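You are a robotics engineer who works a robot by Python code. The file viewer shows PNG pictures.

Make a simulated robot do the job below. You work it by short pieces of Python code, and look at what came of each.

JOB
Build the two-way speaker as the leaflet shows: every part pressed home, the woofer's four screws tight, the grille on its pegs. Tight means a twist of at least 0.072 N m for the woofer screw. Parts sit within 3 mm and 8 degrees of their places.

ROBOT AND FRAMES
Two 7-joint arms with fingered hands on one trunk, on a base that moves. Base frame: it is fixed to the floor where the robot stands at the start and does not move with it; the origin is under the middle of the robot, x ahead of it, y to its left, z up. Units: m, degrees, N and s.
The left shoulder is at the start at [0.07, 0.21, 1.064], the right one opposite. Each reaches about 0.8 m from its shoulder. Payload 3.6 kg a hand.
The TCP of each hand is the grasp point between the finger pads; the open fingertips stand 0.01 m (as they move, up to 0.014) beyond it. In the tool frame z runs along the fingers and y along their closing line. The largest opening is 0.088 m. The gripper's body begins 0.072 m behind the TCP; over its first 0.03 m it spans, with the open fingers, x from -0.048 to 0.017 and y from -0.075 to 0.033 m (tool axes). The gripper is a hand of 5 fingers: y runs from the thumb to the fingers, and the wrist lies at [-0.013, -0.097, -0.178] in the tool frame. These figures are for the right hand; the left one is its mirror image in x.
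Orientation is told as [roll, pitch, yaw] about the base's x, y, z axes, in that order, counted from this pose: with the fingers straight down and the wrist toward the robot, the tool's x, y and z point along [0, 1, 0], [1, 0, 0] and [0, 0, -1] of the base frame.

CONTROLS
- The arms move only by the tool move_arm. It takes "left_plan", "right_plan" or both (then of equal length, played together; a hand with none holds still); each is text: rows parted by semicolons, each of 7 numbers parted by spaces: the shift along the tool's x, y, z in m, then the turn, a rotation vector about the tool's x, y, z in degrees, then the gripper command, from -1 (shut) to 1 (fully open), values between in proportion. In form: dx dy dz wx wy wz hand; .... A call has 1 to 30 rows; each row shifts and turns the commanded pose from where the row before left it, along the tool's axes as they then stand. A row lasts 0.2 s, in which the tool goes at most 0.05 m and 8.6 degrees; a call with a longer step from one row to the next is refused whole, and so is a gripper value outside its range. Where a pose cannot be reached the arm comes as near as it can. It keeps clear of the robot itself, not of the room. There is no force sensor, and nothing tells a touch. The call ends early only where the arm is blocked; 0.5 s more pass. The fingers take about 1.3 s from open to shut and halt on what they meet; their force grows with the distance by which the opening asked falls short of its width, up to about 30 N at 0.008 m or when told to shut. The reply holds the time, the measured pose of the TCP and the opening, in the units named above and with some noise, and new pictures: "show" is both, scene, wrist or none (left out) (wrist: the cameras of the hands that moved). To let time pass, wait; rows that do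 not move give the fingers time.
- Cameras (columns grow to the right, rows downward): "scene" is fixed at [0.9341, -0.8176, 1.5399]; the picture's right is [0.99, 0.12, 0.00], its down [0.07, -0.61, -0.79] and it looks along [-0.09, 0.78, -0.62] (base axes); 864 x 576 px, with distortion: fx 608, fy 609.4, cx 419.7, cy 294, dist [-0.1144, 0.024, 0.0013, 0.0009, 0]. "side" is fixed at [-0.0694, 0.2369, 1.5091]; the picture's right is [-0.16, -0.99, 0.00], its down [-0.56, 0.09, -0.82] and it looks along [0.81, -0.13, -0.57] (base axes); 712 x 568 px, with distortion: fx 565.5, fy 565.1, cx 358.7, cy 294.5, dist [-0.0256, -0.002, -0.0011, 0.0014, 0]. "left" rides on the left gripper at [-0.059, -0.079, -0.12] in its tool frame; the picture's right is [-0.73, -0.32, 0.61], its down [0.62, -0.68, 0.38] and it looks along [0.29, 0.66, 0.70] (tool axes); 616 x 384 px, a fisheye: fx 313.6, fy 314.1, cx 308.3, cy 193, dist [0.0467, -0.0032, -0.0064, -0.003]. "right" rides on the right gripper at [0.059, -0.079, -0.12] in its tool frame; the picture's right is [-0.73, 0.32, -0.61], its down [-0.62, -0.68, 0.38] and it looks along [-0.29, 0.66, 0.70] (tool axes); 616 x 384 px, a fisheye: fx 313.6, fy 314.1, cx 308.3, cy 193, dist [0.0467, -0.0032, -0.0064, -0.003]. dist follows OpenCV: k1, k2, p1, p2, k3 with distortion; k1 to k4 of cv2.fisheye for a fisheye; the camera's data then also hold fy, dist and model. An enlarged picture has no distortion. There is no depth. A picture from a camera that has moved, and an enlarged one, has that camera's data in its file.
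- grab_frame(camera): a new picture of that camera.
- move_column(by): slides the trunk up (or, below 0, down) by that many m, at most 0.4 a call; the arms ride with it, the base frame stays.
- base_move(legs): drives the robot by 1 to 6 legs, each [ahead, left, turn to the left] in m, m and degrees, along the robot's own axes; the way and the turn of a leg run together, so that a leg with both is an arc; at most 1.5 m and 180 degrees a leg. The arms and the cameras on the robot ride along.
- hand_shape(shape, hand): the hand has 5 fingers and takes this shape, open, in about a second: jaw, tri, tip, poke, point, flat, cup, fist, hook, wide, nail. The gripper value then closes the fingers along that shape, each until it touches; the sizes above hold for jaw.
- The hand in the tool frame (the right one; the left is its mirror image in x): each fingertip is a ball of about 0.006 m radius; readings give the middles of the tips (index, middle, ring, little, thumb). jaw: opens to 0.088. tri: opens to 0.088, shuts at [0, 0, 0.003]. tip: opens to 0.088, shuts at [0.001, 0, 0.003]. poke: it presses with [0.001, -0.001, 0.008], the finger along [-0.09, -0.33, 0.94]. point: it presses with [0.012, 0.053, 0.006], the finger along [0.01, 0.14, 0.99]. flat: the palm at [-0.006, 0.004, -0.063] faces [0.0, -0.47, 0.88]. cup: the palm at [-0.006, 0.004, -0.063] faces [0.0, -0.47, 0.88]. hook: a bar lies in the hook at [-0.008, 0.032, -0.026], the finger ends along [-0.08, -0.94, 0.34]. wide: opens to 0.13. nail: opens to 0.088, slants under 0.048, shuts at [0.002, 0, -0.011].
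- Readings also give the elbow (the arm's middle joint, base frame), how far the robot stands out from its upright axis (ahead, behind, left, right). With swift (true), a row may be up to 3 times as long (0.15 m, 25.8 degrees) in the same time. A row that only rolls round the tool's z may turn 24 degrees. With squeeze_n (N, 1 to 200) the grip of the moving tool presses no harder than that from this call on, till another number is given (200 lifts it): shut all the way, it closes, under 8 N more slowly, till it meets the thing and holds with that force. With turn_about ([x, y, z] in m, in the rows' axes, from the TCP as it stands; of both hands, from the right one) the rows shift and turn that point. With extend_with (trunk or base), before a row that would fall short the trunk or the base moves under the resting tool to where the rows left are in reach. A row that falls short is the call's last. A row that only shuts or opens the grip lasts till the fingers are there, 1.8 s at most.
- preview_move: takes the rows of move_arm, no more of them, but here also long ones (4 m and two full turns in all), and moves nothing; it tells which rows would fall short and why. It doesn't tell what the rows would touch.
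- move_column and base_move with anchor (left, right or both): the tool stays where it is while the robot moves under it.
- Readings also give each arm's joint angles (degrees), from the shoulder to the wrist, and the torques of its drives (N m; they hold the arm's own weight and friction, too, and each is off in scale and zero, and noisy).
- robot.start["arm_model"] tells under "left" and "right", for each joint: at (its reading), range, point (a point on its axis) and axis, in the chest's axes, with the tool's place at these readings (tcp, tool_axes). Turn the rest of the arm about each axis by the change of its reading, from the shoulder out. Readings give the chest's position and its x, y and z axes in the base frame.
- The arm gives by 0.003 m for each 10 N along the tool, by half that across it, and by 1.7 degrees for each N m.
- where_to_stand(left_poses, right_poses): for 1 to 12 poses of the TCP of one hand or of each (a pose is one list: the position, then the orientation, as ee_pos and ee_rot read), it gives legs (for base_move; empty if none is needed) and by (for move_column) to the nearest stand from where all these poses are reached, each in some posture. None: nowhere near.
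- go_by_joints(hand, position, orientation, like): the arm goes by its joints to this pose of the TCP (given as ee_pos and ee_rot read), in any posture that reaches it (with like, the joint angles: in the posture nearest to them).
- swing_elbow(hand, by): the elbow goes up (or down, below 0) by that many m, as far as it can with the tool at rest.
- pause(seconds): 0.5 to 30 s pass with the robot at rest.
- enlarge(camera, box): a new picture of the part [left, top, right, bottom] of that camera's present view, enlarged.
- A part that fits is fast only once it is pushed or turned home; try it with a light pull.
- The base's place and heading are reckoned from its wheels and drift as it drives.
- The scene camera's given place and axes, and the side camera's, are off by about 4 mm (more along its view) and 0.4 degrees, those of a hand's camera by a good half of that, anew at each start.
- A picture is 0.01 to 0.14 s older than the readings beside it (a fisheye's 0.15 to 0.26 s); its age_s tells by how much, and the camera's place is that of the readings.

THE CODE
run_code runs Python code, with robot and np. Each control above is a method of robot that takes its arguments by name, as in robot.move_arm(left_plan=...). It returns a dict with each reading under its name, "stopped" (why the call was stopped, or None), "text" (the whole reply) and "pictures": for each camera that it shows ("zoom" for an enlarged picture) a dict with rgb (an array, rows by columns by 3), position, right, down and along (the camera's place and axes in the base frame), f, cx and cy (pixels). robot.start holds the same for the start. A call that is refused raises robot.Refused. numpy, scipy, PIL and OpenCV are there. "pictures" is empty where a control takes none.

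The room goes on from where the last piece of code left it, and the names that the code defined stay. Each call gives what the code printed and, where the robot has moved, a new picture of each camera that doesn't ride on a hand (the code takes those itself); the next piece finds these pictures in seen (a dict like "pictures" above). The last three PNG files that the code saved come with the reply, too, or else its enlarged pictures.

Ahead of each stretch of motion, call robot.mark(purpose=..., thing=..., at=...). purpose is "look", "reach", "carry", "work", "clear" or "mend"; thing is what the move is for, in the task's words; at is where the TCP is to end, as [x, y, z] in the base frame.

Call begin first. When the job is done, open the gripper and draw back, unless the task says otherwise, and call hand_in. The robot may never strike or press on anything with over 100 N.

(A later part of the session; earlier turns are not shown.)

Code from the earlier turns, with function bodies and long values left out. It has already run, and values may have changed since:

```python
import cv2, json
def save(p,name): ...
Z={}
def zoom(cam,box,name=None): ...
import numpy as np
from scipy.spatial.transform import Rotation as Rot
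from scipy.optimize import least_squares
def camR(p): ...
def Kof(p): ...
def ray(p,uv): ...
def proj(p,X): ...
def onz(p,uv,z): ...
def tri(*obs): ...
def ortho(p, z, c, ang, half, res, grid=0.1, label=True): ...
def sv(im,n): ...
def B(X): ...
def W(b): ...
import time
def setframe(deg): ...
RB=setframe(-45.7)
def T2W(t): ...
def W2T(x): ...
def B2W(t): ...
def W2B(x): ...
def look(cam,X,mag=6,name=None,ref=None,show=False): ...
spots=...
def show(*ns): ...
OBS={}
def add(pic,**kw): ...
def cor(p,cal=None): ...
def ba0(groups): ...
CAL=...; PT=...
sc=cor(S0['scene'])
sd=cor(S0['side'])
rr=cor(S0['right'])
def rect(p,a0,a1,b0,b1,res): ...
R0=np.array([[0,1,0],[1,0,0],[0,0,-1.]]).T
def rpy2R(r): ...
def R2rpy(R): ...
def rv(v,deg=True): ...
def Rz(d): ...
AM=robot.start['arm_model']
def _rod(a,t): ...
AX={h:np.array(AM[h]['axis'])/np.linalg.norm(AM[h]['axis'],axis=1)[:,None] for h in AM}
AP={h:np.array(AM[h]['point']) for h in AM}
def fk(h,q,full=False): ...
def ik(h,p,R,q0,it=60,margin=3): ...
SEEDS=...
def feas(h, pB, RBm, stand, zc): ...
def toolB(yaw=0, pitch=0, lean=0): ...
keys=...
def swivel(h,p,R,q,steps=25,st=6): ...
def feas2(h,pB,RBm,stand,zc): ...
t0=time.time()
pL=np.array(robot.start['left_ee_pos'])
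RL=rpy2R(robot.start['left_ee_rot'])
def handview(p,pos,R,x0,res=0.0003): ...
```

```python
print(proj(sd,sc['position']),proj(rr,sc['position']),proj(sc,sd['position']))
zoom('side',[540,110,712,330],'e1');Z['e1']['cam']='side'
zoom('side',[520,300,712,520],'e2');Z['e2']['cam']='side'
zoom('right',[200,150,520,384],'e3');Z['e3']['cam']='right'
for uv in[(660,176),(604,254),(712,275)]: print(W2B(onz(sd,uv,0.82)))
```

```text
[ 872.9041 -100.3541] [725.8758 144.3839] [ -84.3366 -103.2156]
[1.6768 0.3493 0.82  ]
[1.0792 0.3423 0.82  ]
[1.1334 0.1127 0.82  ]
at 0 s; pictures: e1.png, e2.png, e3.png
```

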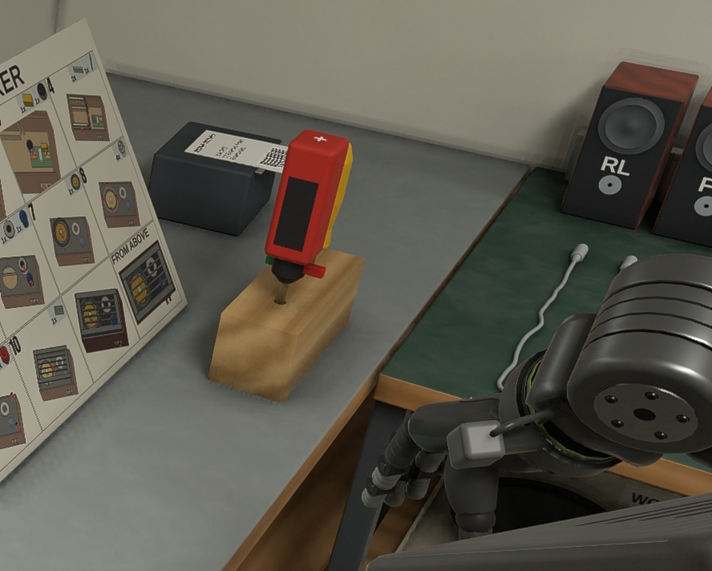

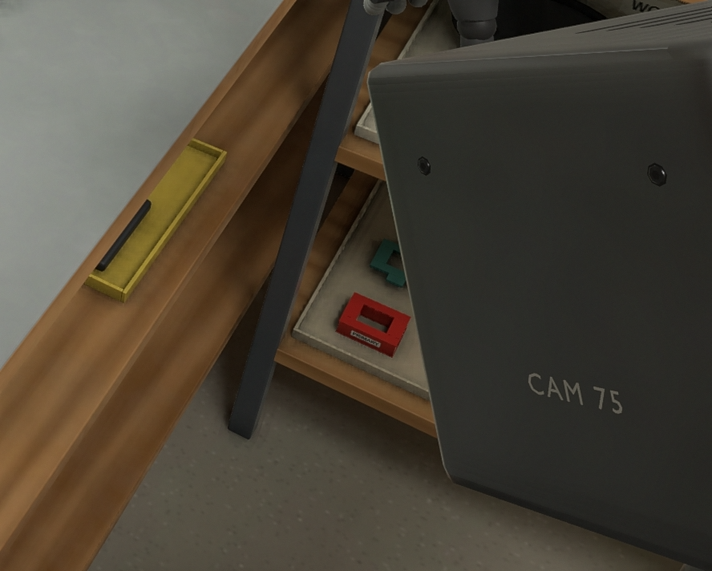

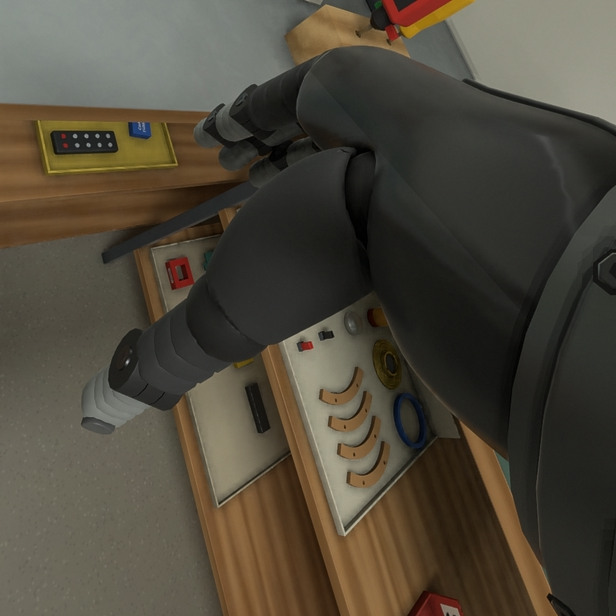

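```python
from scipy.interpolate import CubicSpline, PchipInterpolator
from scipy.spatial.transform import RotationSpline, Slerp
LAST=dict(robot.start)
CMD={h:(np.array(robot.start[h+'_ee_pos']),rpy2R(robot.start[h+'_ee_rot'])) for h in('left','right')}
GRIP={'left':1.0,'right':1.0}
def gv(w): return float(np.clip(w/0.044-1,-1,1))
def meas(h,r=None):
    r=r or LAST;return np.array(r[h+'_ee_pos']),rpy2R(r[h+'_ee_rot'])
def ang(Ra,Rb): return np.degrees(Rot.from_matrix(Ra.T@Rb).magnitude())
def dense(h,wps,start=None):
    # wps: list of (p,R,g); None keeps the previous
    p,R=start or CMD[h];g=GRIP[h];P=[p];Rs=[R];G=[g]
    for w in wps:
        p=p if w[0] is None else np.array(w[0],float);R=R if w[1] is None else w[1]
        g=g if len(w)<3 or w[2] is None else w[2]
        P.append(p);Rs.append(R);G.append(g)
    d=[max(np.linalg.norm(P[i+1]-P[i])/0.05,ang(Rs[i],Rs[i+1])/8.6,0.05) for i in range(len(P)-1)]
    s=np.r_[0,np.cumsum(d)];ss=np.linspace(0,s[-1],400)
    Pd=PchipInterpolator(s,np.array(P))(ss) if len(P)>2 else np.array([P[0]+(P[1]-P[0])*t/s[-1] for t in ss])
    rvs=np.array([Rot.from_matrix(R@Rs[0].T).as_rotvec() for R in Rs])
    rd=PchipInterpolator(s,rvs)(ss) if len(P)>2 else np.outer(ss/s[-1],rvs[1])
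    Rd=Rot.from_rotvec(rd)*Rot.from_matrix(Rs[0]);Gd=np.interp(ss,s,G)
    dl=np.maximum(np.linalg.norm(np.diff(Pd,axis=0),axis=1)/0.05,np.degrees((Rd[:-1].inv()*Rd[1:]).magnitude())/8.6)+1e-7
    return Pd,Rd,Gd,np.r_[0,np.cumsum(dl)]
def prof(n,ease=(0.25,0.3)):
    t=(np.arange(n)+0.5)/n;v=np.minimum(1,np.minimum(t/max(ease[0],1e-6),(1-t)/max(ease[1],1e-6)));v=np.sin(v*np.pi/2)
    return np.cumsum(v)/v.sum(),v.max()/v.sum()
def nrows(L,speed,ease):
    for n in range(1,200):
        if prof(n,ease)[1]*L<=speed: return n
def sample(D,n,ease):
    Pd,Rd,Gd,L=D;f=prof(n,ease)[0]*L[-1];f=np.minimum(f,L[-1])
    P=np.stack([np.interp(f,L,Pd[:,k]) for k in range(3)],1);R=Slerp(L,Rd)(f).as_matrix();G=np.interp(f,L,Gd)
    return list(zip(P,R,G))
def torows(h,poses,start=None):
    p,R=start or CMD[h];rows=[]
    for p2,R2,g in poses:
        d=np.round(R.T@(p2-p),5);w=np.round(Rot.from_matrix(R.T@R2).as_rotvec(degrees=True),3)
        rows.append('%.5f %.5f %.5f %.3f %.3f %.3f %.3f'%(*d,*w,g));p=p+R@d;R=R@rv(w)
    return rows,(p,R)
def plan(left=None,right=None,speed=0.9,ease=(0.25,0.3),n=None):
    D={h:dense(h,w) for h,w in(('left',left),('right',right)) if w}
    n=n or max(nrows(d[3][-1],speed,ease) for d in D.values())
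    return {h:sample(d,n,ease) for h,d in D.items()}
def status(r,hands=('left','right')):
    for h in hands:
        p,R=meas(h,r)
        print(h,'B',W2B(p),'err mm',np.round(W2B(p-CMD[h][0])*1000,1),'rot err',np.round(W2B(Rot.from_matrix(R@CMD[h][1].T).as_rotvec(degrees=True)),2),'w',r[h+'_width'],'q',r[h+'_joint angles'],'elbow',np.round(W2B(r[h+'_elbow']),2))
    print('t',r['time_s'],'chest z',r['chest position'][2],'stopped',r['stopped'])
def preview(P):
    r=robot.preview_move(**{h+'_plan':'; '.join(torows(h,P[h][:30])[0]) for h in P});print(len(list(P.values())[0]),'rows:',r['text'][:900]);return r
HIST=[]
def run(P,quiet=False,**kw):
    global LAST
    n=len(list(P.values())[0]);i=0
    while i<n:
        args={};end={}
        for h in P:
            rows,end[h]=torows(h,P[h][i:i+30]);args[h+'_plan']='; '.join(rows)
        r=robot.move_arm(**args,**kw);LAST=r;HIST.append(r)
        for h in P: CMD[h]=end[h];GRIP[h]=float(P[h][i:i+30][-1][2])
        if r['stopped']: print('STOPPED',r['text'][:700]);break
        i+=30
    if not quiet: status(r,list(P))
    return r
def toolW(yaw=0,pitch=0,lean=0): return RB@toolB(yaw,pitch,lean)
STAND=(0.69,0.055,-23)
def stand2start(pB,RBm):
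    Rc=Rz(90+STAND[2]);return Rc.T@(np.array(pB)-[STAND[0],STAND[1],0]),Rc.T@RBm
pl,Rl=stand2start((0.54,0.72,1.03),toolB(-80,15,25))
pr,Rr=np.array([0.42,-0.21,1.08]),rpy2R([0,-25,15])
print(pl,R2rpy(Rl))
P=plan(left=[(pl,Rl,gv(0.05))],right=[(pr,Rr)])
preview(P)
g=robot.grab_frame(camera='right');print(g.keys())
```

```text
[0.5535 0.3979 1.03  ] [ 25. -15. -57.]
10 rows: every row is in reach
left fingertips at the last pose, as now bent (base frame): [[0.575, 0.355, 1.039], [0.586, 0.362, 1.045], [0.595, 0.37, 1.053], [0.595, 0.379, 1.072], [0.526, 0.438, 1.017]]
right fingertips at the last pose, as now bent (base frame): [[0.46, -0.193, 1.099], [0.465, -0.206, 1.099], [0.468, -0.22, 1.102], [0.463, -0.235, 1.115], [0.375, -0.221, 1.058]]
dict_keys(['stopped', 'text', 'taken', 'pictures'])
at 0 s; pictures: scene, side
```

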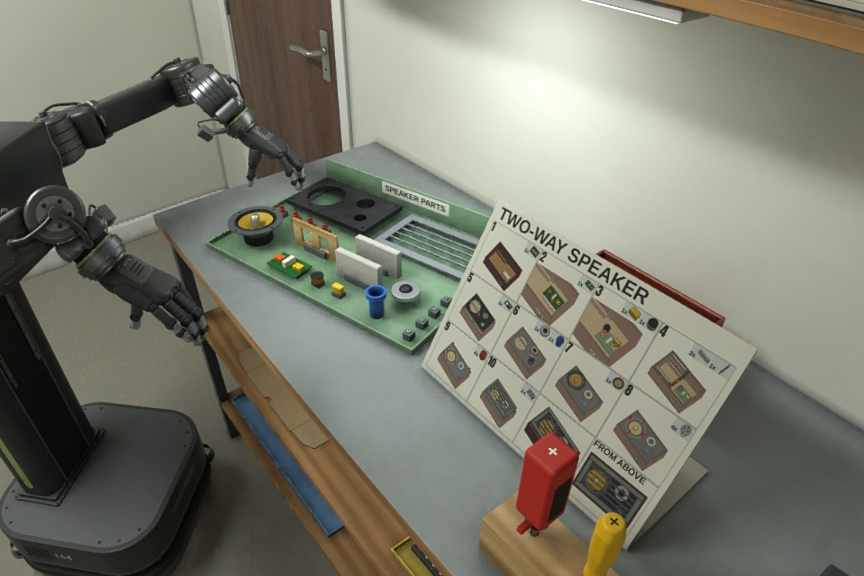

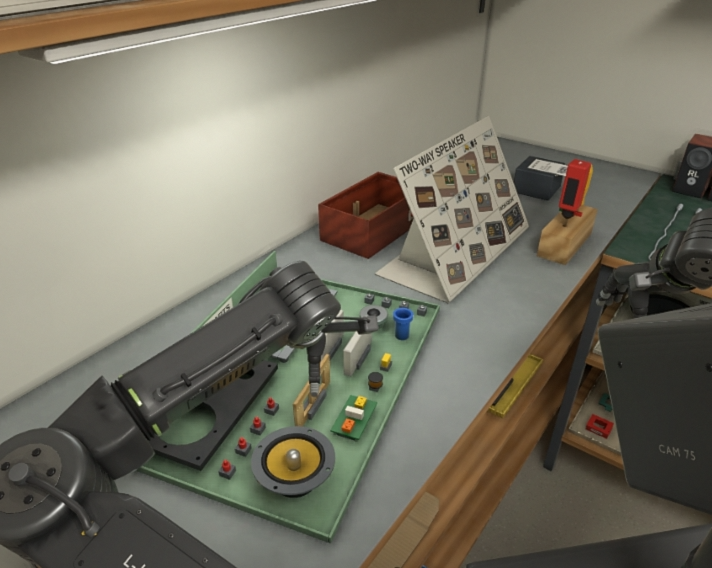

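```python
robot.mark(purpose='reach',thing='cabinet',at=list(pl))
r=run(P)
def grab(c,name=None):
    p=robot.grab_frame(camera=c)['pictures'][c];p['cam']=c
    if name: Z[name]=p;save(p,name+'.png')
    return p
grab('right','f1');grab('left','f2')
```

```text
left B [0.102  0.6724 1.0293] err mm [ 0.2 -1.7 -0.7] rot err [ 0.24 -0.25 -0.02] w 0.0494 q [98.2, 81.2, -81.0, 93.4, 114.0, -53.3, -54.2] elbow [-0.26  0.46  1.08]
right B [0.442  0.1533 1.0797] err mm [-1.6 -0.7 -0.3] rot err [-0.  0. -0.] w 0.0878 q [118.7, 81.0, -82.7, 143.7, 72.7, -67.9, 55.7] elbow [ 0.46 -0.26  1.11]
t 3.4 chest z 1.0639 stopped None
at 3 s; pictures: scene, side, f1.png, f2.png
```

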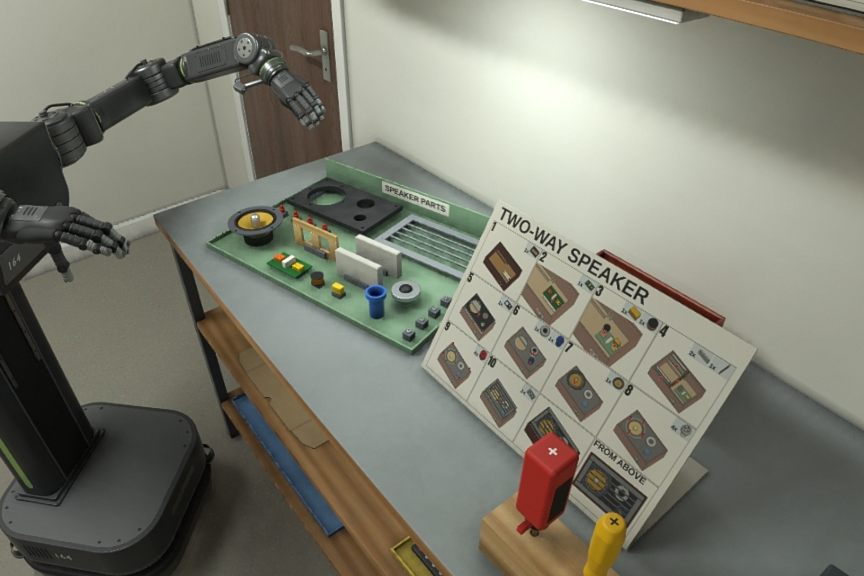

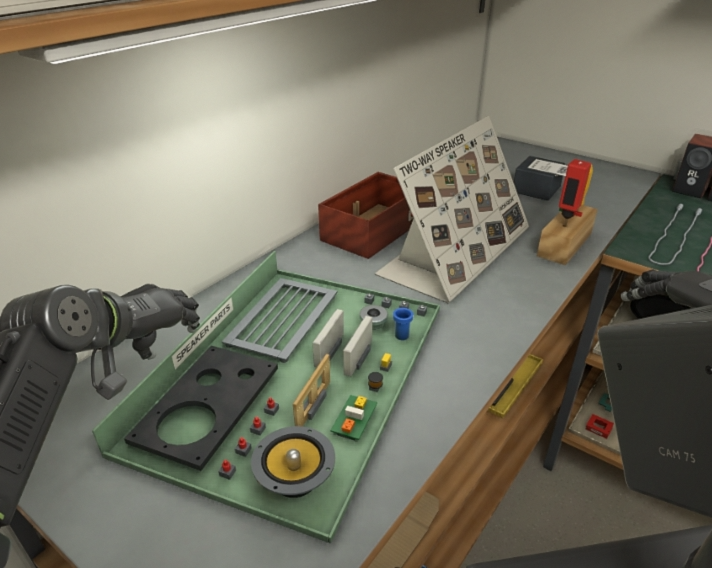

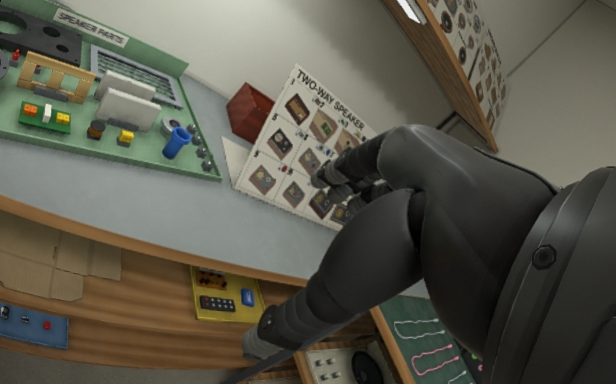

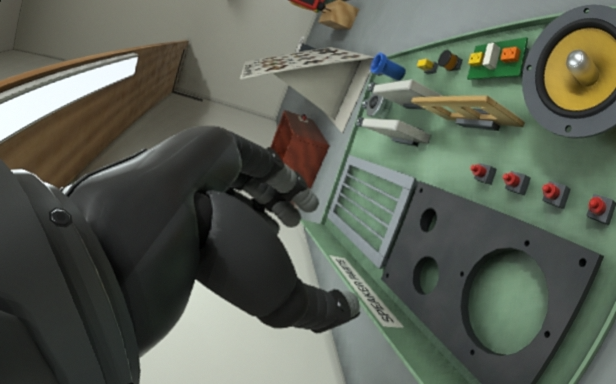

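```python
for k,t in spots.items():
    look('side',T2W(t),6,'t_%s_side'%k);look('scene',T2W(t),6,'t_%s_scene'%k)
    look('left',T2W(t),3,'t_%s_left'%k,ref=Z['f2']);look('right',T2W(t),5,'t_%s_right'%k,ref=Z['f1'])
look('side',T2W((0.35,0.64,0.845)),3,'t_baf_side');look('side',T2W((0.62,0.64,0.84)),4,'t_gr_side')
look('scene',pl,5,'t_hand_scene');look('side',pl,4,'t_hand_side')
show('t_baf_side','t_gr_side','t_pads_side')
```

```text
at 3 s; pictures: t_baf_side.png, t_gr_side.png, t_pads_side.png
```

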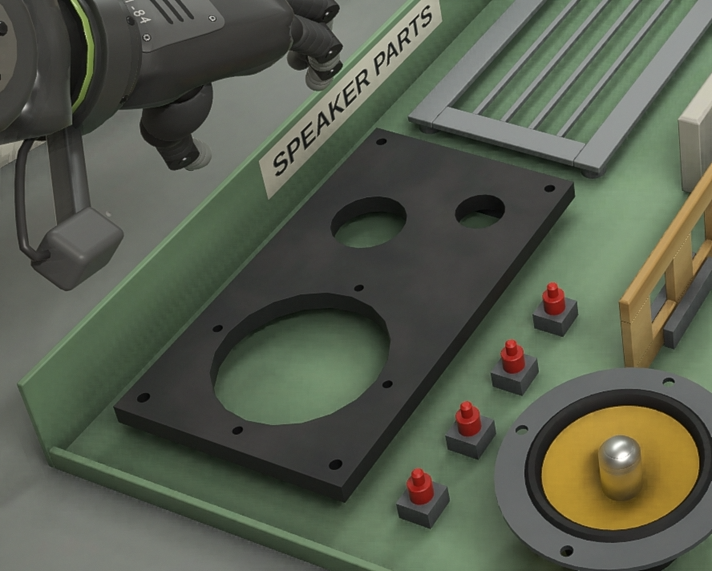

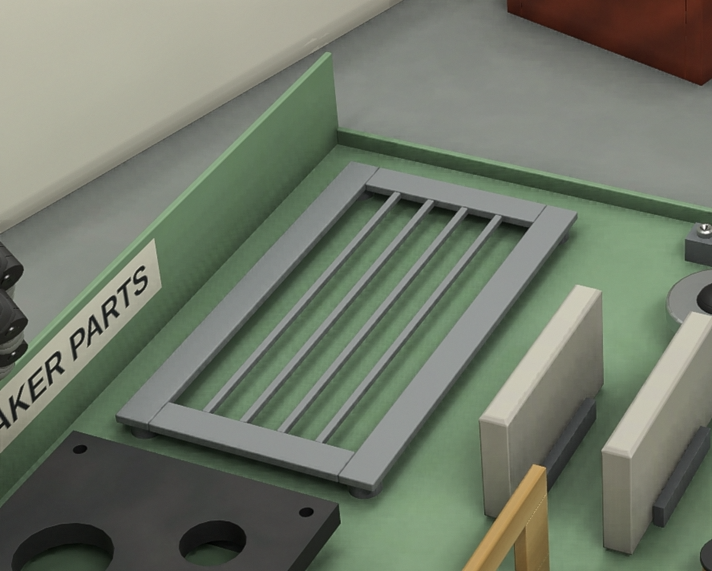

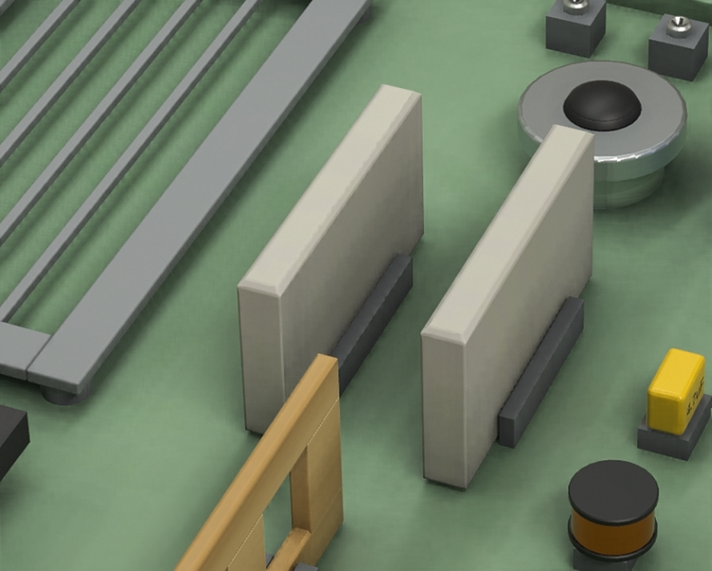

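```python
def leg_to(uv,turn,cur):
    x,y,hd=cur;tgt=B2W([uv[0],uv[1],0]);d=Rz(-hd)@(tgt-[x,y,0]);th=np.radians(44.3+turn-hd)
    if abs(th)<1e-4: return [float(d[0]),float(d[1]),0.]
    V=np.array([[np.sin(th),-(1-np.cos(th))],[1-np.cos(th),np.sin(th)]])/th
    t=np.linalg.solve(V,d[:2]);return [float(t[0]),float(t[1]),float(np.degrees(th))]
leg=leg_to(STAND[:2],STAND[2],(0,0,0));print(leg)
robot.mark(purpose='reach',thing='cabinet',at=list(B2W((0.54,0.72,1.03))))
r=robot.base_move(legs=[leg]);LAST=r
print(r['text'])
for h in CMD: CMD[h]=meas(h,r)
status(r);print(W2B([*r['robot x, y, heading'][:2],0]))
grab('left','g1');grab('right','g2')
```

```text
[0.4306009449028815, -0.5470504219238296, 21.299999999999997]
time_s: 7.2
left_ee_pos: [0.8899, 0.1232, 1.0298]
left_ee_rot: [25.2, -15.2, -36.1]
left_width: 0.0494
left_shape: jaw
left_fingertips: [[-0.0053, 0.0307, 0.0031], [0.009, 0.0312, 0.0026], [0.0227, 0.0324, 0.0001], [0.0365, 0.0331, -0.0104], [-0.0003, -0.0306, 0.0022]]
left_joint angles: [98.3, 81.2, -80.9, 93.4, 113.9, -53.5, -54.0]
left_joint torques: [7.46, -2.49, 4.83, -0.12, 0.23, 0.62, -0.11]
left_elbow: [0.4712, 0.0798, 1.0773]
right_ee_pos: [0.9829, -0.4909, 1.0807]
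right_ee_rot: [-0.2, -24.9, 36.2]
right_width: 0.0878
right_shape: jaw
right_fingertips: [[0.0053, 0.0487, 0.0022], [-0.0094, 0.0497, 0.0029], [-0.0223, 0.0501, 0.0], [-0.0356, 0.0481, -0.0163], [0.0001, -0.0495, 0.0005]]
right_joint angles: [118.7, 81.0, -82.7, 143.8, 72.8, -67.9, 55.7]
right_joint torques: [5.11, -4.42, 4.87, -2.72, -0.52, 0.44, -0.03]
right_elbow: [0.8279, -0.8732, 1.1047]
trunk travel left (down, up): [-0.6, 0.34]
robot x, y, heading: [0.5201, -0.4457, 21.0]
stands out: [0.598, 0.267, 0.572, 0.571]
chest position: [0.5191, -0.445, 1.0636]
chest axes: [[0.9329, 0.36, -0.0012], [-0.36, 0.9329, -0.0012], [0.0007, 0.0015, 1.0]]
left B [0.5333 0.7229 1.0298] err mm [0. 0. 0.] rot err [0. 0. 0.] w 0.0494 q [98.3, 81.2, -80.9, 93.4, 113.9, -53.5, -54.0] elbow [0.27 0.39 1.08]
right B [1.0378 0.3606 1.0807] err mm [0. 0. 0.] rot err [0. 0. 0.] w 0.0878 q [118.7, 81.0, -82.7, 143.8, 72.8, -67.9, 55.7] elbow [ 1.2  -0.02  1.1 ]
t 7.2 chest z 1.0636 stopped None
[0.6822 0.0609 0.    ]
at 7 s; pictures: scene, side, g1.png, g2.png
```

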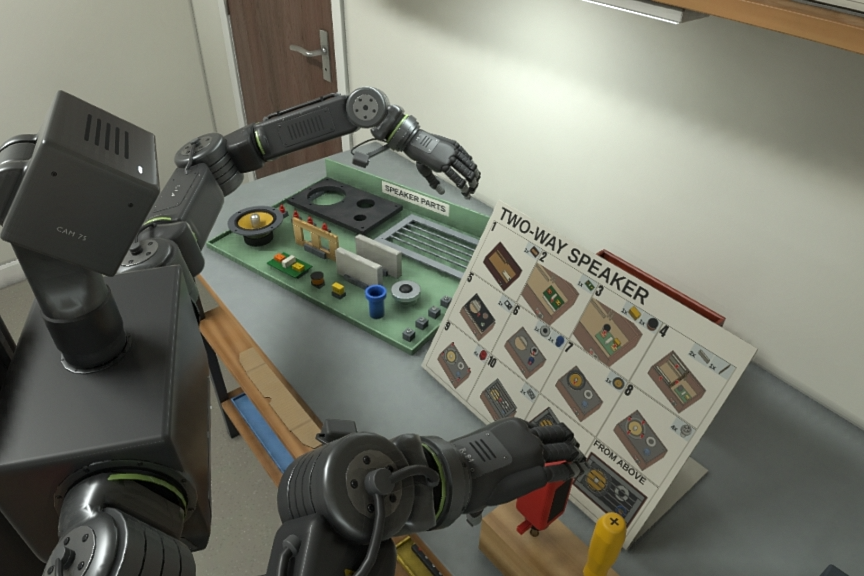

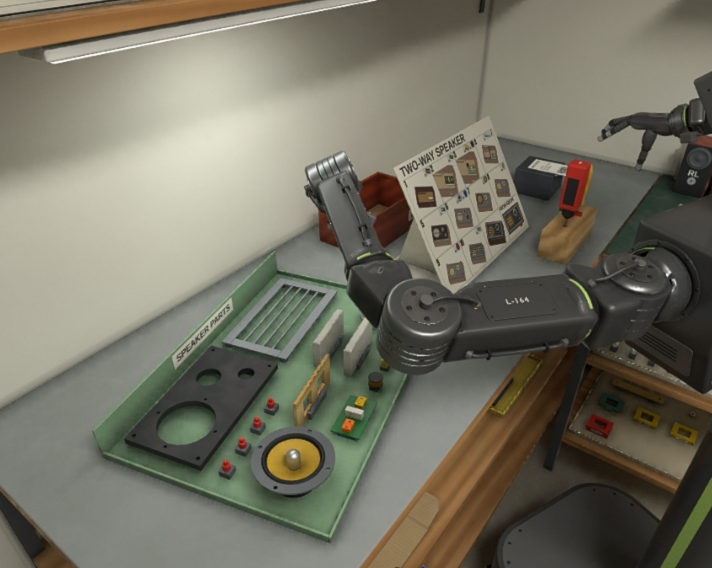

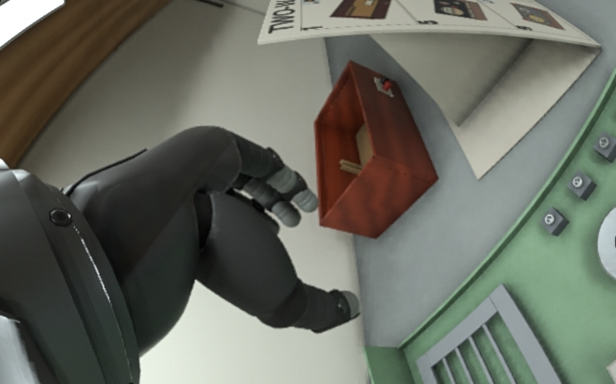

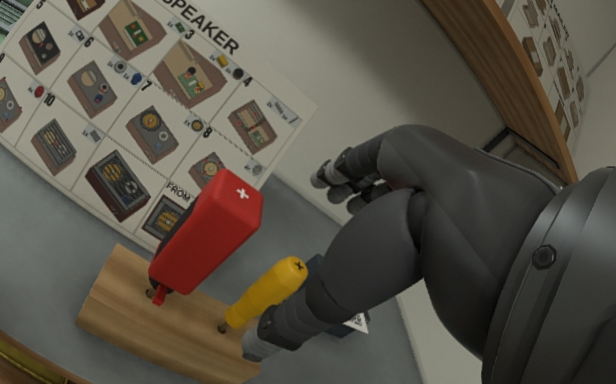

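```python
look('left',B2W((0.75,0.85,0.87)),2.6,'g_cab',ref=Z['g1'],show=True)
look('left',PT['s3'],3.5,'g_scr',ref=Z['g1'],show=True)
look('right',PT['dtop']-[0,0,0.09],2.6,'g_drv',ref=Z['g2'],show=True)
for n,ks in(('g_cab',['cbFL','cbBL','ctBL','ctFL']),('g_scr',['s2','s3','s4','lf']),('g_drv',['dtop','dhole'])):
    print(n,{k:proj(cor(Z[n]),PT[k]).round(0) for k in ks})
```

```text
g_cab {'cbFL': array([431., 307.]), 'cbBL': array([279., 446.]), 'ctBL': array([152., 414.]), 'ctFL': array([277., 257.])}
g_scr {'s2': array([518., 212.]), 's3': array([396., 320.]), 's4': array([295., 409.]), 'lf': array([ 95., 326.])}
g_drv {'dtop': array([513., 123.]), 'dhole': array([312., 324.])}
at 7 s; pictures: g_cab.png, g_scr.png, g_drv.png
```

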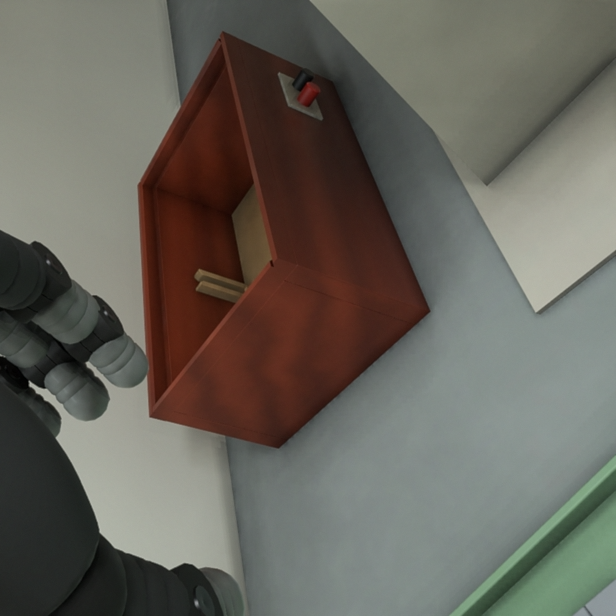

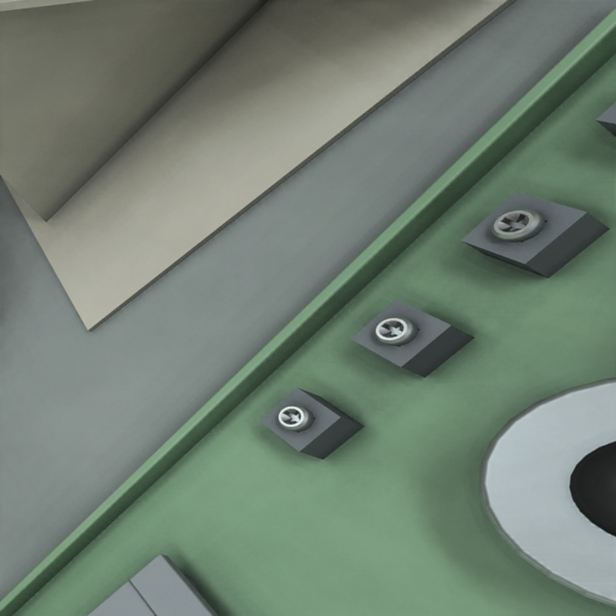

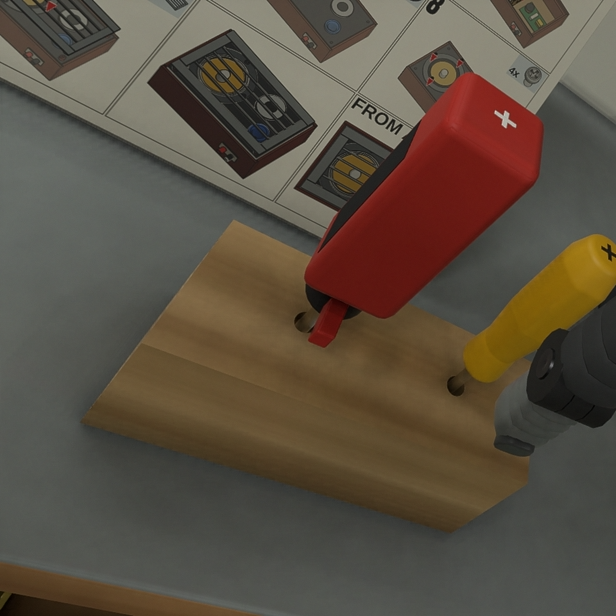

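```python
for i in range(4):
    p=grab('left');print(p['position'],p['along'],p['age_s'])
print(Z['g1']['position'],Z['g_cab']['position'],Z['g_scr']['position'])
for n in Z:
    if 'cam' not in Z[n]: Z[n]['cam']='scene' if n[0]=='a' else None
    Z[n]['st']=1 if n[0]=='g' else 0
add('g_cab',cbFL=(430,311),cbBL=(279,448),ctBL=(149,417),ctFL=(275,260),ctFR=(223,32),ctBR=(138,185),lf=(537,314))
add('b1',ctBR=(430,64))
add('g_scr',s2=(514,223),s3=(392,329),s4=(291,417),lf=(90,331))
add('g_drv',dtop=(505,119),dhole=(304,322))
add('t_baf_side',fFL=(335,464),fFR=(549,188),fBL=(143,397),fBR=(381,141),fsFL=(387,384),fsBL=(237,430),fsBR=(218,328),fsFR=(359,288))
OBS['fsFL']=[o for o in OBS['fsFL']]
show('t_baf1_left','t_baf2_left','t_board_right')
```

```text
[0.7476 0.0979 1.0894] [ 0.9487  0.0041 -0.3161] 0.199
[0.7476 0.0979 1.0894] [ 0.9487  0.0041 -0.3161] 0.199
[0.7476 0.0979 1.0894] [ 0.9487  0.0041 -0.3161] 0.199
[0.7476 0.0979 1.0894] [ 0.9487  0.0041 -0.3161] 0.199
[0.7476 0.0979 1.0894] [0.7476 0.0979 1.0894] [0.7476 0.0979 1.0894]
at 7 s; pictures: t_baf1_left.png, t_baf2_left.png, t_board_right.png
```

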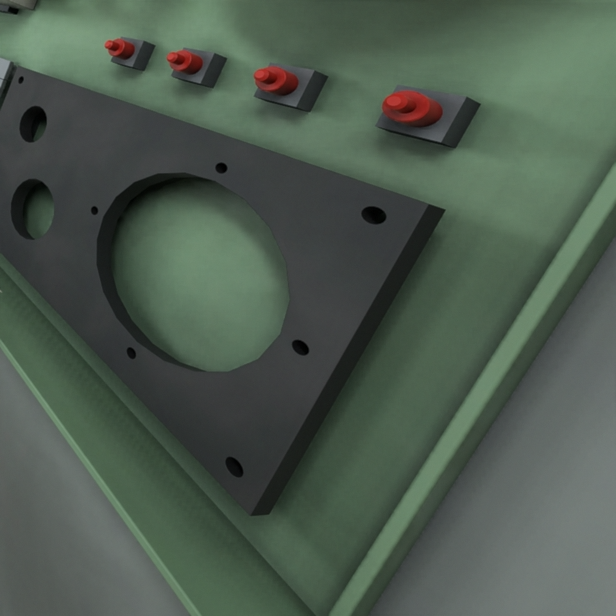

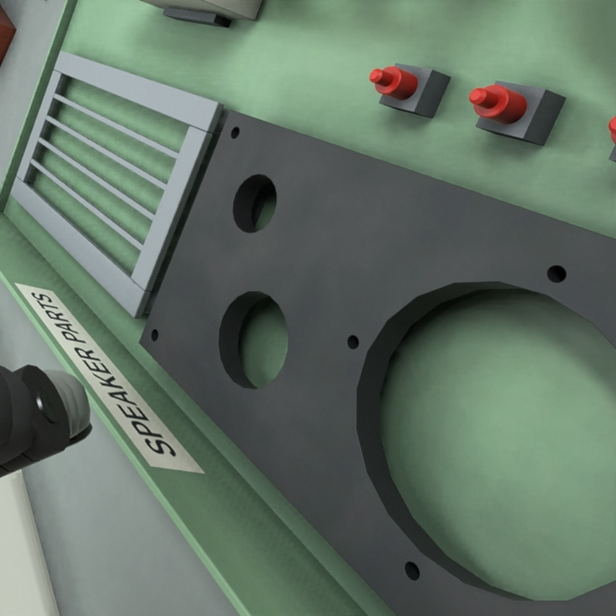

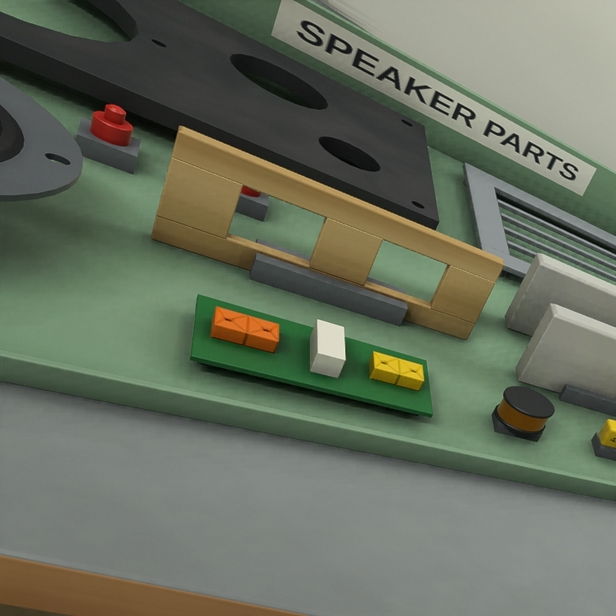

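```python
add('t_baf1_left',fFL=(373,215),fBL=(234,467),fsFL=(221,168),fsBL=(300,347),fsBR=(131,353),fsFR=(94,210),fFR=(20,80),p1=(391,102),p2=(261,76),p3=(171,58),p4=(108,44))
add('t_baf2_left',fFR=(235,132),fBR=(154,335),fsFL=(557,273),fsFR=(353,342),fsBR=(412,570),p4=(375,76),p3=(476,96))
add('s_baf2_scene',fBL=(202,108),fBR=(614,267),fFR=(415,396),fsFL=(102,256),fsBL=(101,163),fsBR=(290,150),fsFR=(298,241))
add('t_board_right',bFL=(191,358),bBL=(197,296),bBR=(430,360),bFR=(432,414),oL=(229,320),oR=(263,328),yL=(385,363),yR=(410,369),wh3=(58,159),fFR=(419,204),fBR=(407,123),fsFR=(159,43),coil=(528,400))
T0=np.zeros(3);PN={}
C0=np.array([0.9,-0.1,0])
def pkey(p): return (p['cam'],)+tuple(np.round(p['position'],4))
def cor(p,cal=None,t0=None,pn=None):
    d=(CAL if cal is None else cal)[p['cam']].copy()
    n=(PN if pn is None else pn).get(pkey(p))
    if n is not None: d=d+n
    R=camR(p);R2=R@Rot.from_rotvec(d[3:]).as_matrix();pos=np.array(p['position'])+R@d[:3]
    if p['cam'] in('scene','side') or p.get('st',1)==0:
        t=T0 if t0 is None else t0;A=Rz(np.degrees(t[2]));pos=A@(pos-C0)+C0+[t[0],t[1],0];R2=A@R2
    q=dict(p);q['position']=pos;q['right'],q['down'],q['along']=R2.T
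    return q
GROUPS=[['s1','s2','s3','s4'],['p1','p2','p3','p4'],['wh1','wh2','wh3','wh4'],['fFL','fsFL','fFR','fBL','fBR','fsBL','fsBR','fsFR'],['bFL','bBL','bBR','bFR'],['cbFL','cbBL'],['ctFL','ctBL','ctBR']]
def ba(verbose=True):
    global CAL,T0,PN,PT
    names=[n for n in OBS if len({pkey(Z[p]) for p,_ in OBS[n]})>1];cams=list(CAL)
    keys=sorted({pkey(Z[p]) for n in names for p,_ in OBS[n] if Z[p]['cam'] in('left','right')})
    X0=np.array([tri(*[(cor(Z[p]),uv) for p,uv in OBS[n]])[0] for n in names])
    byp={}
    for i,n in enumerate(names):
        for p,uv in OBS[n]: byp.setdefault(p,[]).append((i,uv))
    byp={p:(np.array([i for i,_ in v]),np.array([uv for _,uv in v],float)) for p,v in byp.items()}
    nk=len(keys)
    def un(x): return {c:x[6*i:6*i+6] for i,c in enumerate(cams)},x[24:27],{k:x[27+6*i:33+6*i] for i,k in enumerate(keys)},x[27+6*nk:].reshape(-1,3)
    def f(x):
        cal,t0,pn,X=un(x);r=[]
        for p,(idx,uv) in byp.items(): r.append((proj(cor(Z[p],cal,t0,pn),X[idx])-uv).ravel())
        for c in cams:
            s=1 if c in('scene','side') else 0.55
            r+=[cal[c][:3]/(0.003*s),cal[c][3:]/(np.radians(0.3)*s)]
        for k in keys: r+=[pn[k][:3]/0.0005,pn[k][3:]/np.radians(0.1)]
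        r.append(t0/[0.01,0.01,0.02])
        for g in GROUPS:
            z=np.array([X[names.index(n),2] for n in g if n in names]);r.append((z-z.mean())/0.0003)
        return np.concatenate(r)
    x0=np.r_[np.concatenate([CAL[c] for c in cams]),T0,np.zeros(6*nk),X0.ravel()]
    s=least_squares(f,x0,loss='soft_l1',f_scale=1.5,x_scale=0.001,max_nfev=40)
    CAL,T0,PN,X=un(s.x);PT.update(dict(zip(names,X)))
    print('rms',np.sqrt(np.mean(s.fun**2)),'max',np.abs(s.fun).max())
    if verbose:
        for c in CAL: print(c,CAL[c][:3]*1000,np.degrees(CAL[c][3:]))
        print('T0',T0[:2]*1000,np.degrees(T0[2]))
        for k in keys: print(k[0],PN[k][:3]*1000,np.degrees(PN[k][3:]))
        for p,(idx,uv) in byp.items():
            e=np.linalg.norm(proj(cor(Z[p]),X[idx])-uv,axis=1)
            for i,ee in zip(idx,e):
                if ee>3: print('  outlier',p,names[i],round(ee,1))
ba()
for n,X in PT.items(): print(n,'T',W2T(X),'B',W2B(X)[:2])
print(W2B(onz(cor(Z['g_cab']),(223,32),PT['ctFL'][2])))
```

```text
rms 0.6798640968799126 max 5.039266496318987
scene [ 0.7357 -0.4589  1.386 ] [0.0704 0.0994 0.1839]
side [-3.2191  1.2303 -2.6984] [ 0.1796 -0.0098 -0.1429]
left [-0.4615  1.422   0.5287] [ 0.0825 -0.0916  0.0222]
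right [0.4444 1.1446 0.4693] [ 0.0308 -0.2636 -0.1468]
T0 [0.221  2.0268] -0.339044458845245
left [-0.1658  0.0903  0.5496] [-0.0135 -0.0124 -0.0067]
left [-0.1405  0.0981 -0.2895] [-0.0344 -0.1065 -0.0083]
left [ 0.2752 -0.0741 -0.1276] [0.0878 0.0757 0.0234]
right [ 0.0331  0.2037 -0.1701] [-0.0037 -0.1132 -0.0419]
right [-0.0492  0.0473  0.023 ] [-0.033  -0.0186 -0.0099]
right [ 0.0563 -0.1514  0.1912] [0.0497 0.0443 0.0038]
  outlier t_board_right bBR 3.4
  outlier s_screws_left port 3.9
  outlier s_screws_left tw 5.0
bFL T [0.3686 0.387  0.8326] B [0.2501 0.4723]
bBL T [0.3689 0.4346 0.8326] B [0.2375 0.5182]
bBR T [0.4535 0.4338 0.8327] B [0.3192 0.5403]
bFR T [0.4525 0.3859 0.8328] B [0.3312 0.494 ]
oL T [0.3778 0.4104 0.8408] B [0.2526 0.4973]
oR T [0.3892 0.4102 0.8414] B [0.2637 0.5002]
yL T [0.4319 0.4099 0.8408] B [0.3049 0.5115]
yR T [0.4435 0.4097 0.8413] B [0.3161 0.5144]
rFL T [0.4059 0.3964 0.8458] B [0.2835 0.4915]
rFR T [0.415  0.3962 0.8463] B [0.2923 0.4937]
rBR T [0.4156 0.4241 0.8464] B [0.2853 0.5207]
rBL T [0.4064 0.4243 0.8459] B [0.2764 0.5184]
coil T [0.4957 0.4042 0.8464] B [0.3678 0.5233]
wh3 T [0.3261 0.4488 0.8705] B [0.1925 0.5203]
s1 T [0.7311 0.3866 0.8407] B [0.5992 0.57  ]
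s2 T [0.7315 0.4245 0.8405] B [0.5894 0.6066]
s3 T [0.7319 0.4626 0.8406] B [0.5794 0.6434]
s4 T [0.7325 0.5008 0.8406] B [0.5696 0.6803]
port T [0.6461 0.4023 0.8777] B [0.5131 0.5621]
tw T [0.6643 0.4665 0.849 ] B [0.5133 0.6289]
lf T [0.8408 0.5267 0.8222] B [0.6669 0.7346]
p1 T [0.2471 0.5475 0.8504] B [0.0897 0.5939]
p2 T [0.292  0.547  0.8502] B [0.1331 0.6056]
p3 T [0.3373 0.5465 0.8502] B [0.1768 0.6174]
p4 T [0.3821 0.5458 0.8502] B [0.2202 0.6289]
wh1 T [0.2194 0.4501 0.8705] B [0.0895 0.4927]
wh2 T [0.2735 0.5025 0.8705] B [0.1273 0.5577]
wh4 T [0.2722 0.3964 0.8706] B [0.1548 0.4552]
fFL T [0.2392 0.5896 0.8464] B [0.0708 0.6323]
fsFL T [0.2925 0.5938 0.8464] B [0.1209 0.6508]
fFR T [0.4561 0.5871 0.8466] B [0.2802 0.6886]
dtop T [1.0986 0.1413 1.0458] B [1.0194 0.4333]
dhole T [1.0985 0.1431 0.8891] B [1.0188 0.435 ]
cbFL T [0.9004 0.563  0.82  ] B [0.7144 0.7857]
cbBL T [0.9424 0.7071 0.82  ] B [0.7159 0.9358]
ctBL T [0.9423 0.7071 0.9186] B [0.7158 0.9357]
ctFL T [0.9016 0.5651 0.9186] B [0.7151 0.788 ]
ctBR T [1.185  0.6378 0.9186] B [0.9682 0.9346]
fBL T [0.2404 0.7059 0.8465] B [0.0404 0.7446]
fBR T [0.4574 0.7033 0.8465] B [0.25   0.8008]
fsBL T [0.2398 0.6476 0.8465] B [0.0556 0.6883]
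fsBR T [0.2938 0.7002 0.8465] B [0.0934 0.7536]
fsFR T [0.3463 0.6464 0.8465] B [0.1585 0.716 ]
[0.9652 0.785  0.9186]
at 7 s; pictures: none, as the robot has not moved
```

```python
RG=toolW(-90,15,36);pG=B2W((0.721,0.861,0.885));pPre=pG-0.07*RG[:,2]
robot.mark(purpose='reach',thing='cabinet',at=list(pG))
P=plan(left=[(B2W((0.62,0.785,0.995)),toolW(-87,15,32)),(pPre,RG),(pG,RG)],speed=0.7);preview(P)
P=plan(left=[(B2W((0.62,0.785,0.995)),toolW(-87,15,32)),(pPre,RG)],speed=0.7)
r=run(P)
def snap(name,X,mag=3,cam='left',show=True):
    ref=grab(cam) if cam in('left','right') else None
    if ref is not None: ref['st']=1;Z[name+'_full']=ref
    p=look(cam,X,mag,name,ref=ref,show=show);p['st']=1
    return p
snap('h1',pG,2.2);snap('h2',pG,5,'side');save(Z['h1_full'],'h1f.png')
```

```text
11 rows: every row is in reach
left fingertips at the last pose, as now bent (base frame): [[1.141, 0.063, 0.888], [1.148, 0.072, 0.896], [1.153, 0.08, 0.907], [1.154, 0.086, 0.922], [1.101, 0.109, 0.876]]
left B [0.7072 0.8189 0.9402] err mm [ 0.9 -0.9  0.5] rot err [-0.1   0.1   0.07] w 0.0494 q [85.3, 51.3, -82.6, 71.4, 110.0, -33.6, -67.4] elbow [0.4  0.49 1.05]
t 9.3 chest z 1.0648 stopped None
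at 10 s; pictures: scene, side, h1.png, h2.png, h1f.png
```

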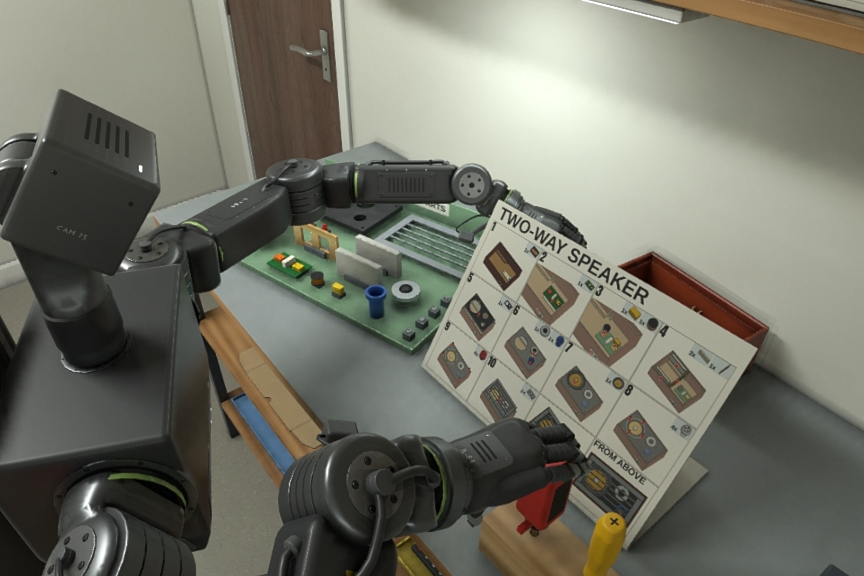

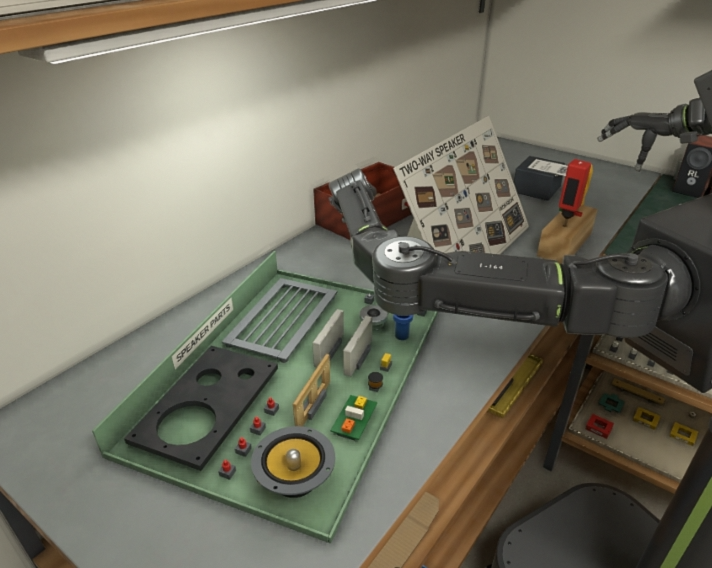

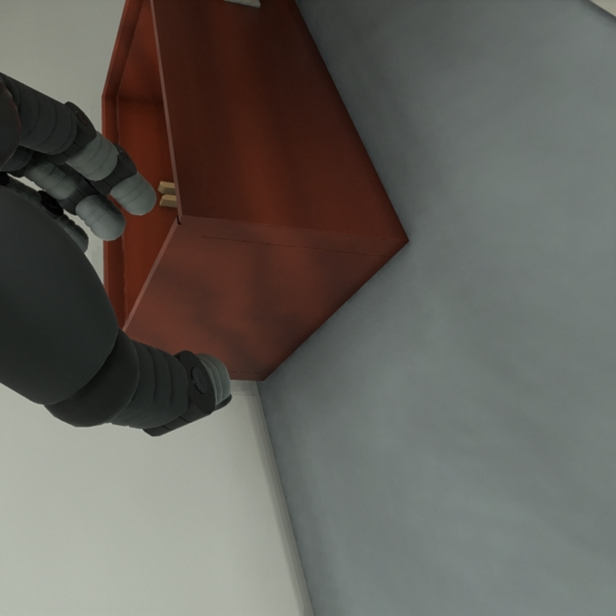

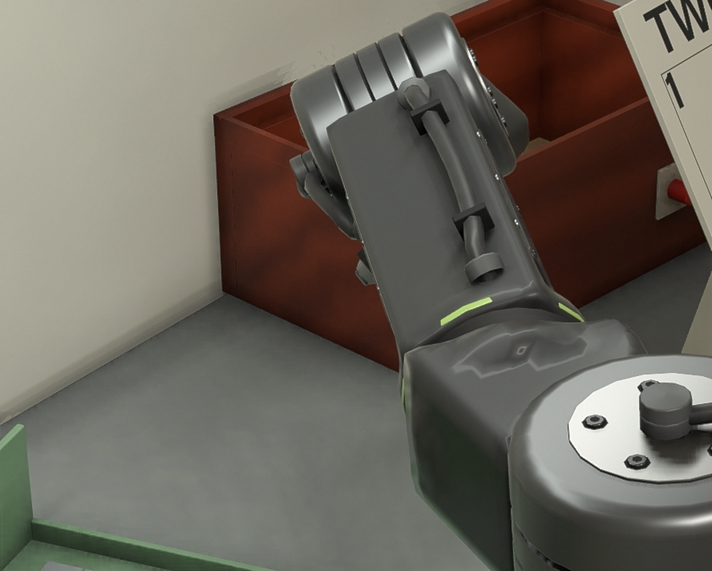

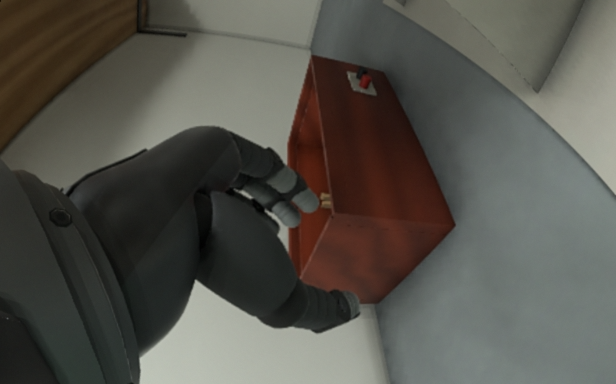

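```python
h1=cor(Z['h1']);h2=cor(Z['h2']);ZT=0.9186
print('FL bottom',W2B(onz(h1,(409,240),0.82)),'FL top',W2B(tri((h1,(181,216)),(dict(h1,position=h1['position']),(181,216.01)))[0]) if 0 else '', 'BL bottom',W2B(onz(h1,(263,380),0.82)))
print('side BL top',W2B(onz(h2,(214,114),ZT)),'BL bot',W2B(onz(h2,(223,293),0.82)))
p=snap('h3',B2W((0.9,0.95,0.91)),4,'scene')
print(LAST['text'])
for q in P['left']: 
    th=q[0]+q[1]@np.array([0,-0.031,0.002]);ix=q[0]+q[1]@np.array([-0.005,0.031,0.003]);print(W2B(th),W2B(ix))
```

```text
FL bottom [0.7522 0.8388 0.82  ] FL top  BL bottom [0.7681 0.9886 0.82  ]
side BL top [0.7791 1.0039 0.9186] BL bot [0.7751 1.     0.82  ]
time_s: 9.3
left_ee_pos: [1.08, 0.0658, 0.9402]
left_ee_rot: [35.9, -14.9, -45.6]
left_width: 0.0494
left_shape: jaw
left_fingertips: [[-0.0053, 0.0307, 0.0031], [0.009, 0.0312, 0.0026], [0.0227, 0.0324, 0.0001], [0.0365, 0.0331, -0.0104], [-0.0003, -0.0306, 0.0022]]
left_joint angles: [85.3, 51.3, -82.6, 71.4, 110.0, -33.6, -67.4]
left_joint torques: [13.21, -0.1, 5.21, 0.28, 0.07, 0.66, -0.11]
left_elbow: [0.631, 0.058, 1.0525]
right_ee_pos: [0.9845, -0.4903, 1.0813]
right_ee_rot: [-0.1, -25.0, 36.0]
right_width: 0.0878
right_shape: jaw
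right_fingertips: [[0.0053, 0.0487, 0.0022], [-0.0094, 0.0497, 0.0029], [-0.0223, 0.0501, 0.0], [-0.0356, 0.0481, -0.0163], [0.0001, -0.0495, 0.0005]]
right_joint angles: [118.6, 81.2, -82.7, 144.0, 72.6, -67.8, 55.8]
right_joint torques: [5.47, -4.11, 5.13, -2.4, -0.51, 0.44, -0.02]
right_elbow: [0.8284, -0.8715, 1.1041]
left joints allow a turn about the tool's z of: [60.0, -10.0]
trunk travel left (down, up): [-0.6, 0.34]
robot x, y, heading: [0.52, -0.4457, 21.0]
stands out: [0.749, 0.267, 0.497, 0.573]
chest position: [0.5209, -0.445, 1.0648]
chest axes: [[0.9329, 0.36, -0.0024], [-0.36, 0.9329, 0.0], [0.0022, 0.0009, 1.0]]
[0.5138 0.7277 1.0171] [0.5744 0.7328 1.0304]
[0.5377 0.7477 1.0089] [0.5985 0.7507 1.0219]
[0.5643 0.7672 0.9979] [0.6251 0.7682 1.0107]
[0.5911 0.7849 0.985 ] [0.652  0.7843 0.9977]
[0.6183 0.7998 0.9699] [0.6792 0.798  0.9824]
[0.6456 0.8112 0.9524] [0.7065 0.8085 0.9649]
[0.6682 0.8186 0.9365] [0.729  0.8153 0.949 ]
[0.6768 0.821  0.9301] [0.7377 0.8176 0.9425]
at 10 s; pictures: h3.png
```

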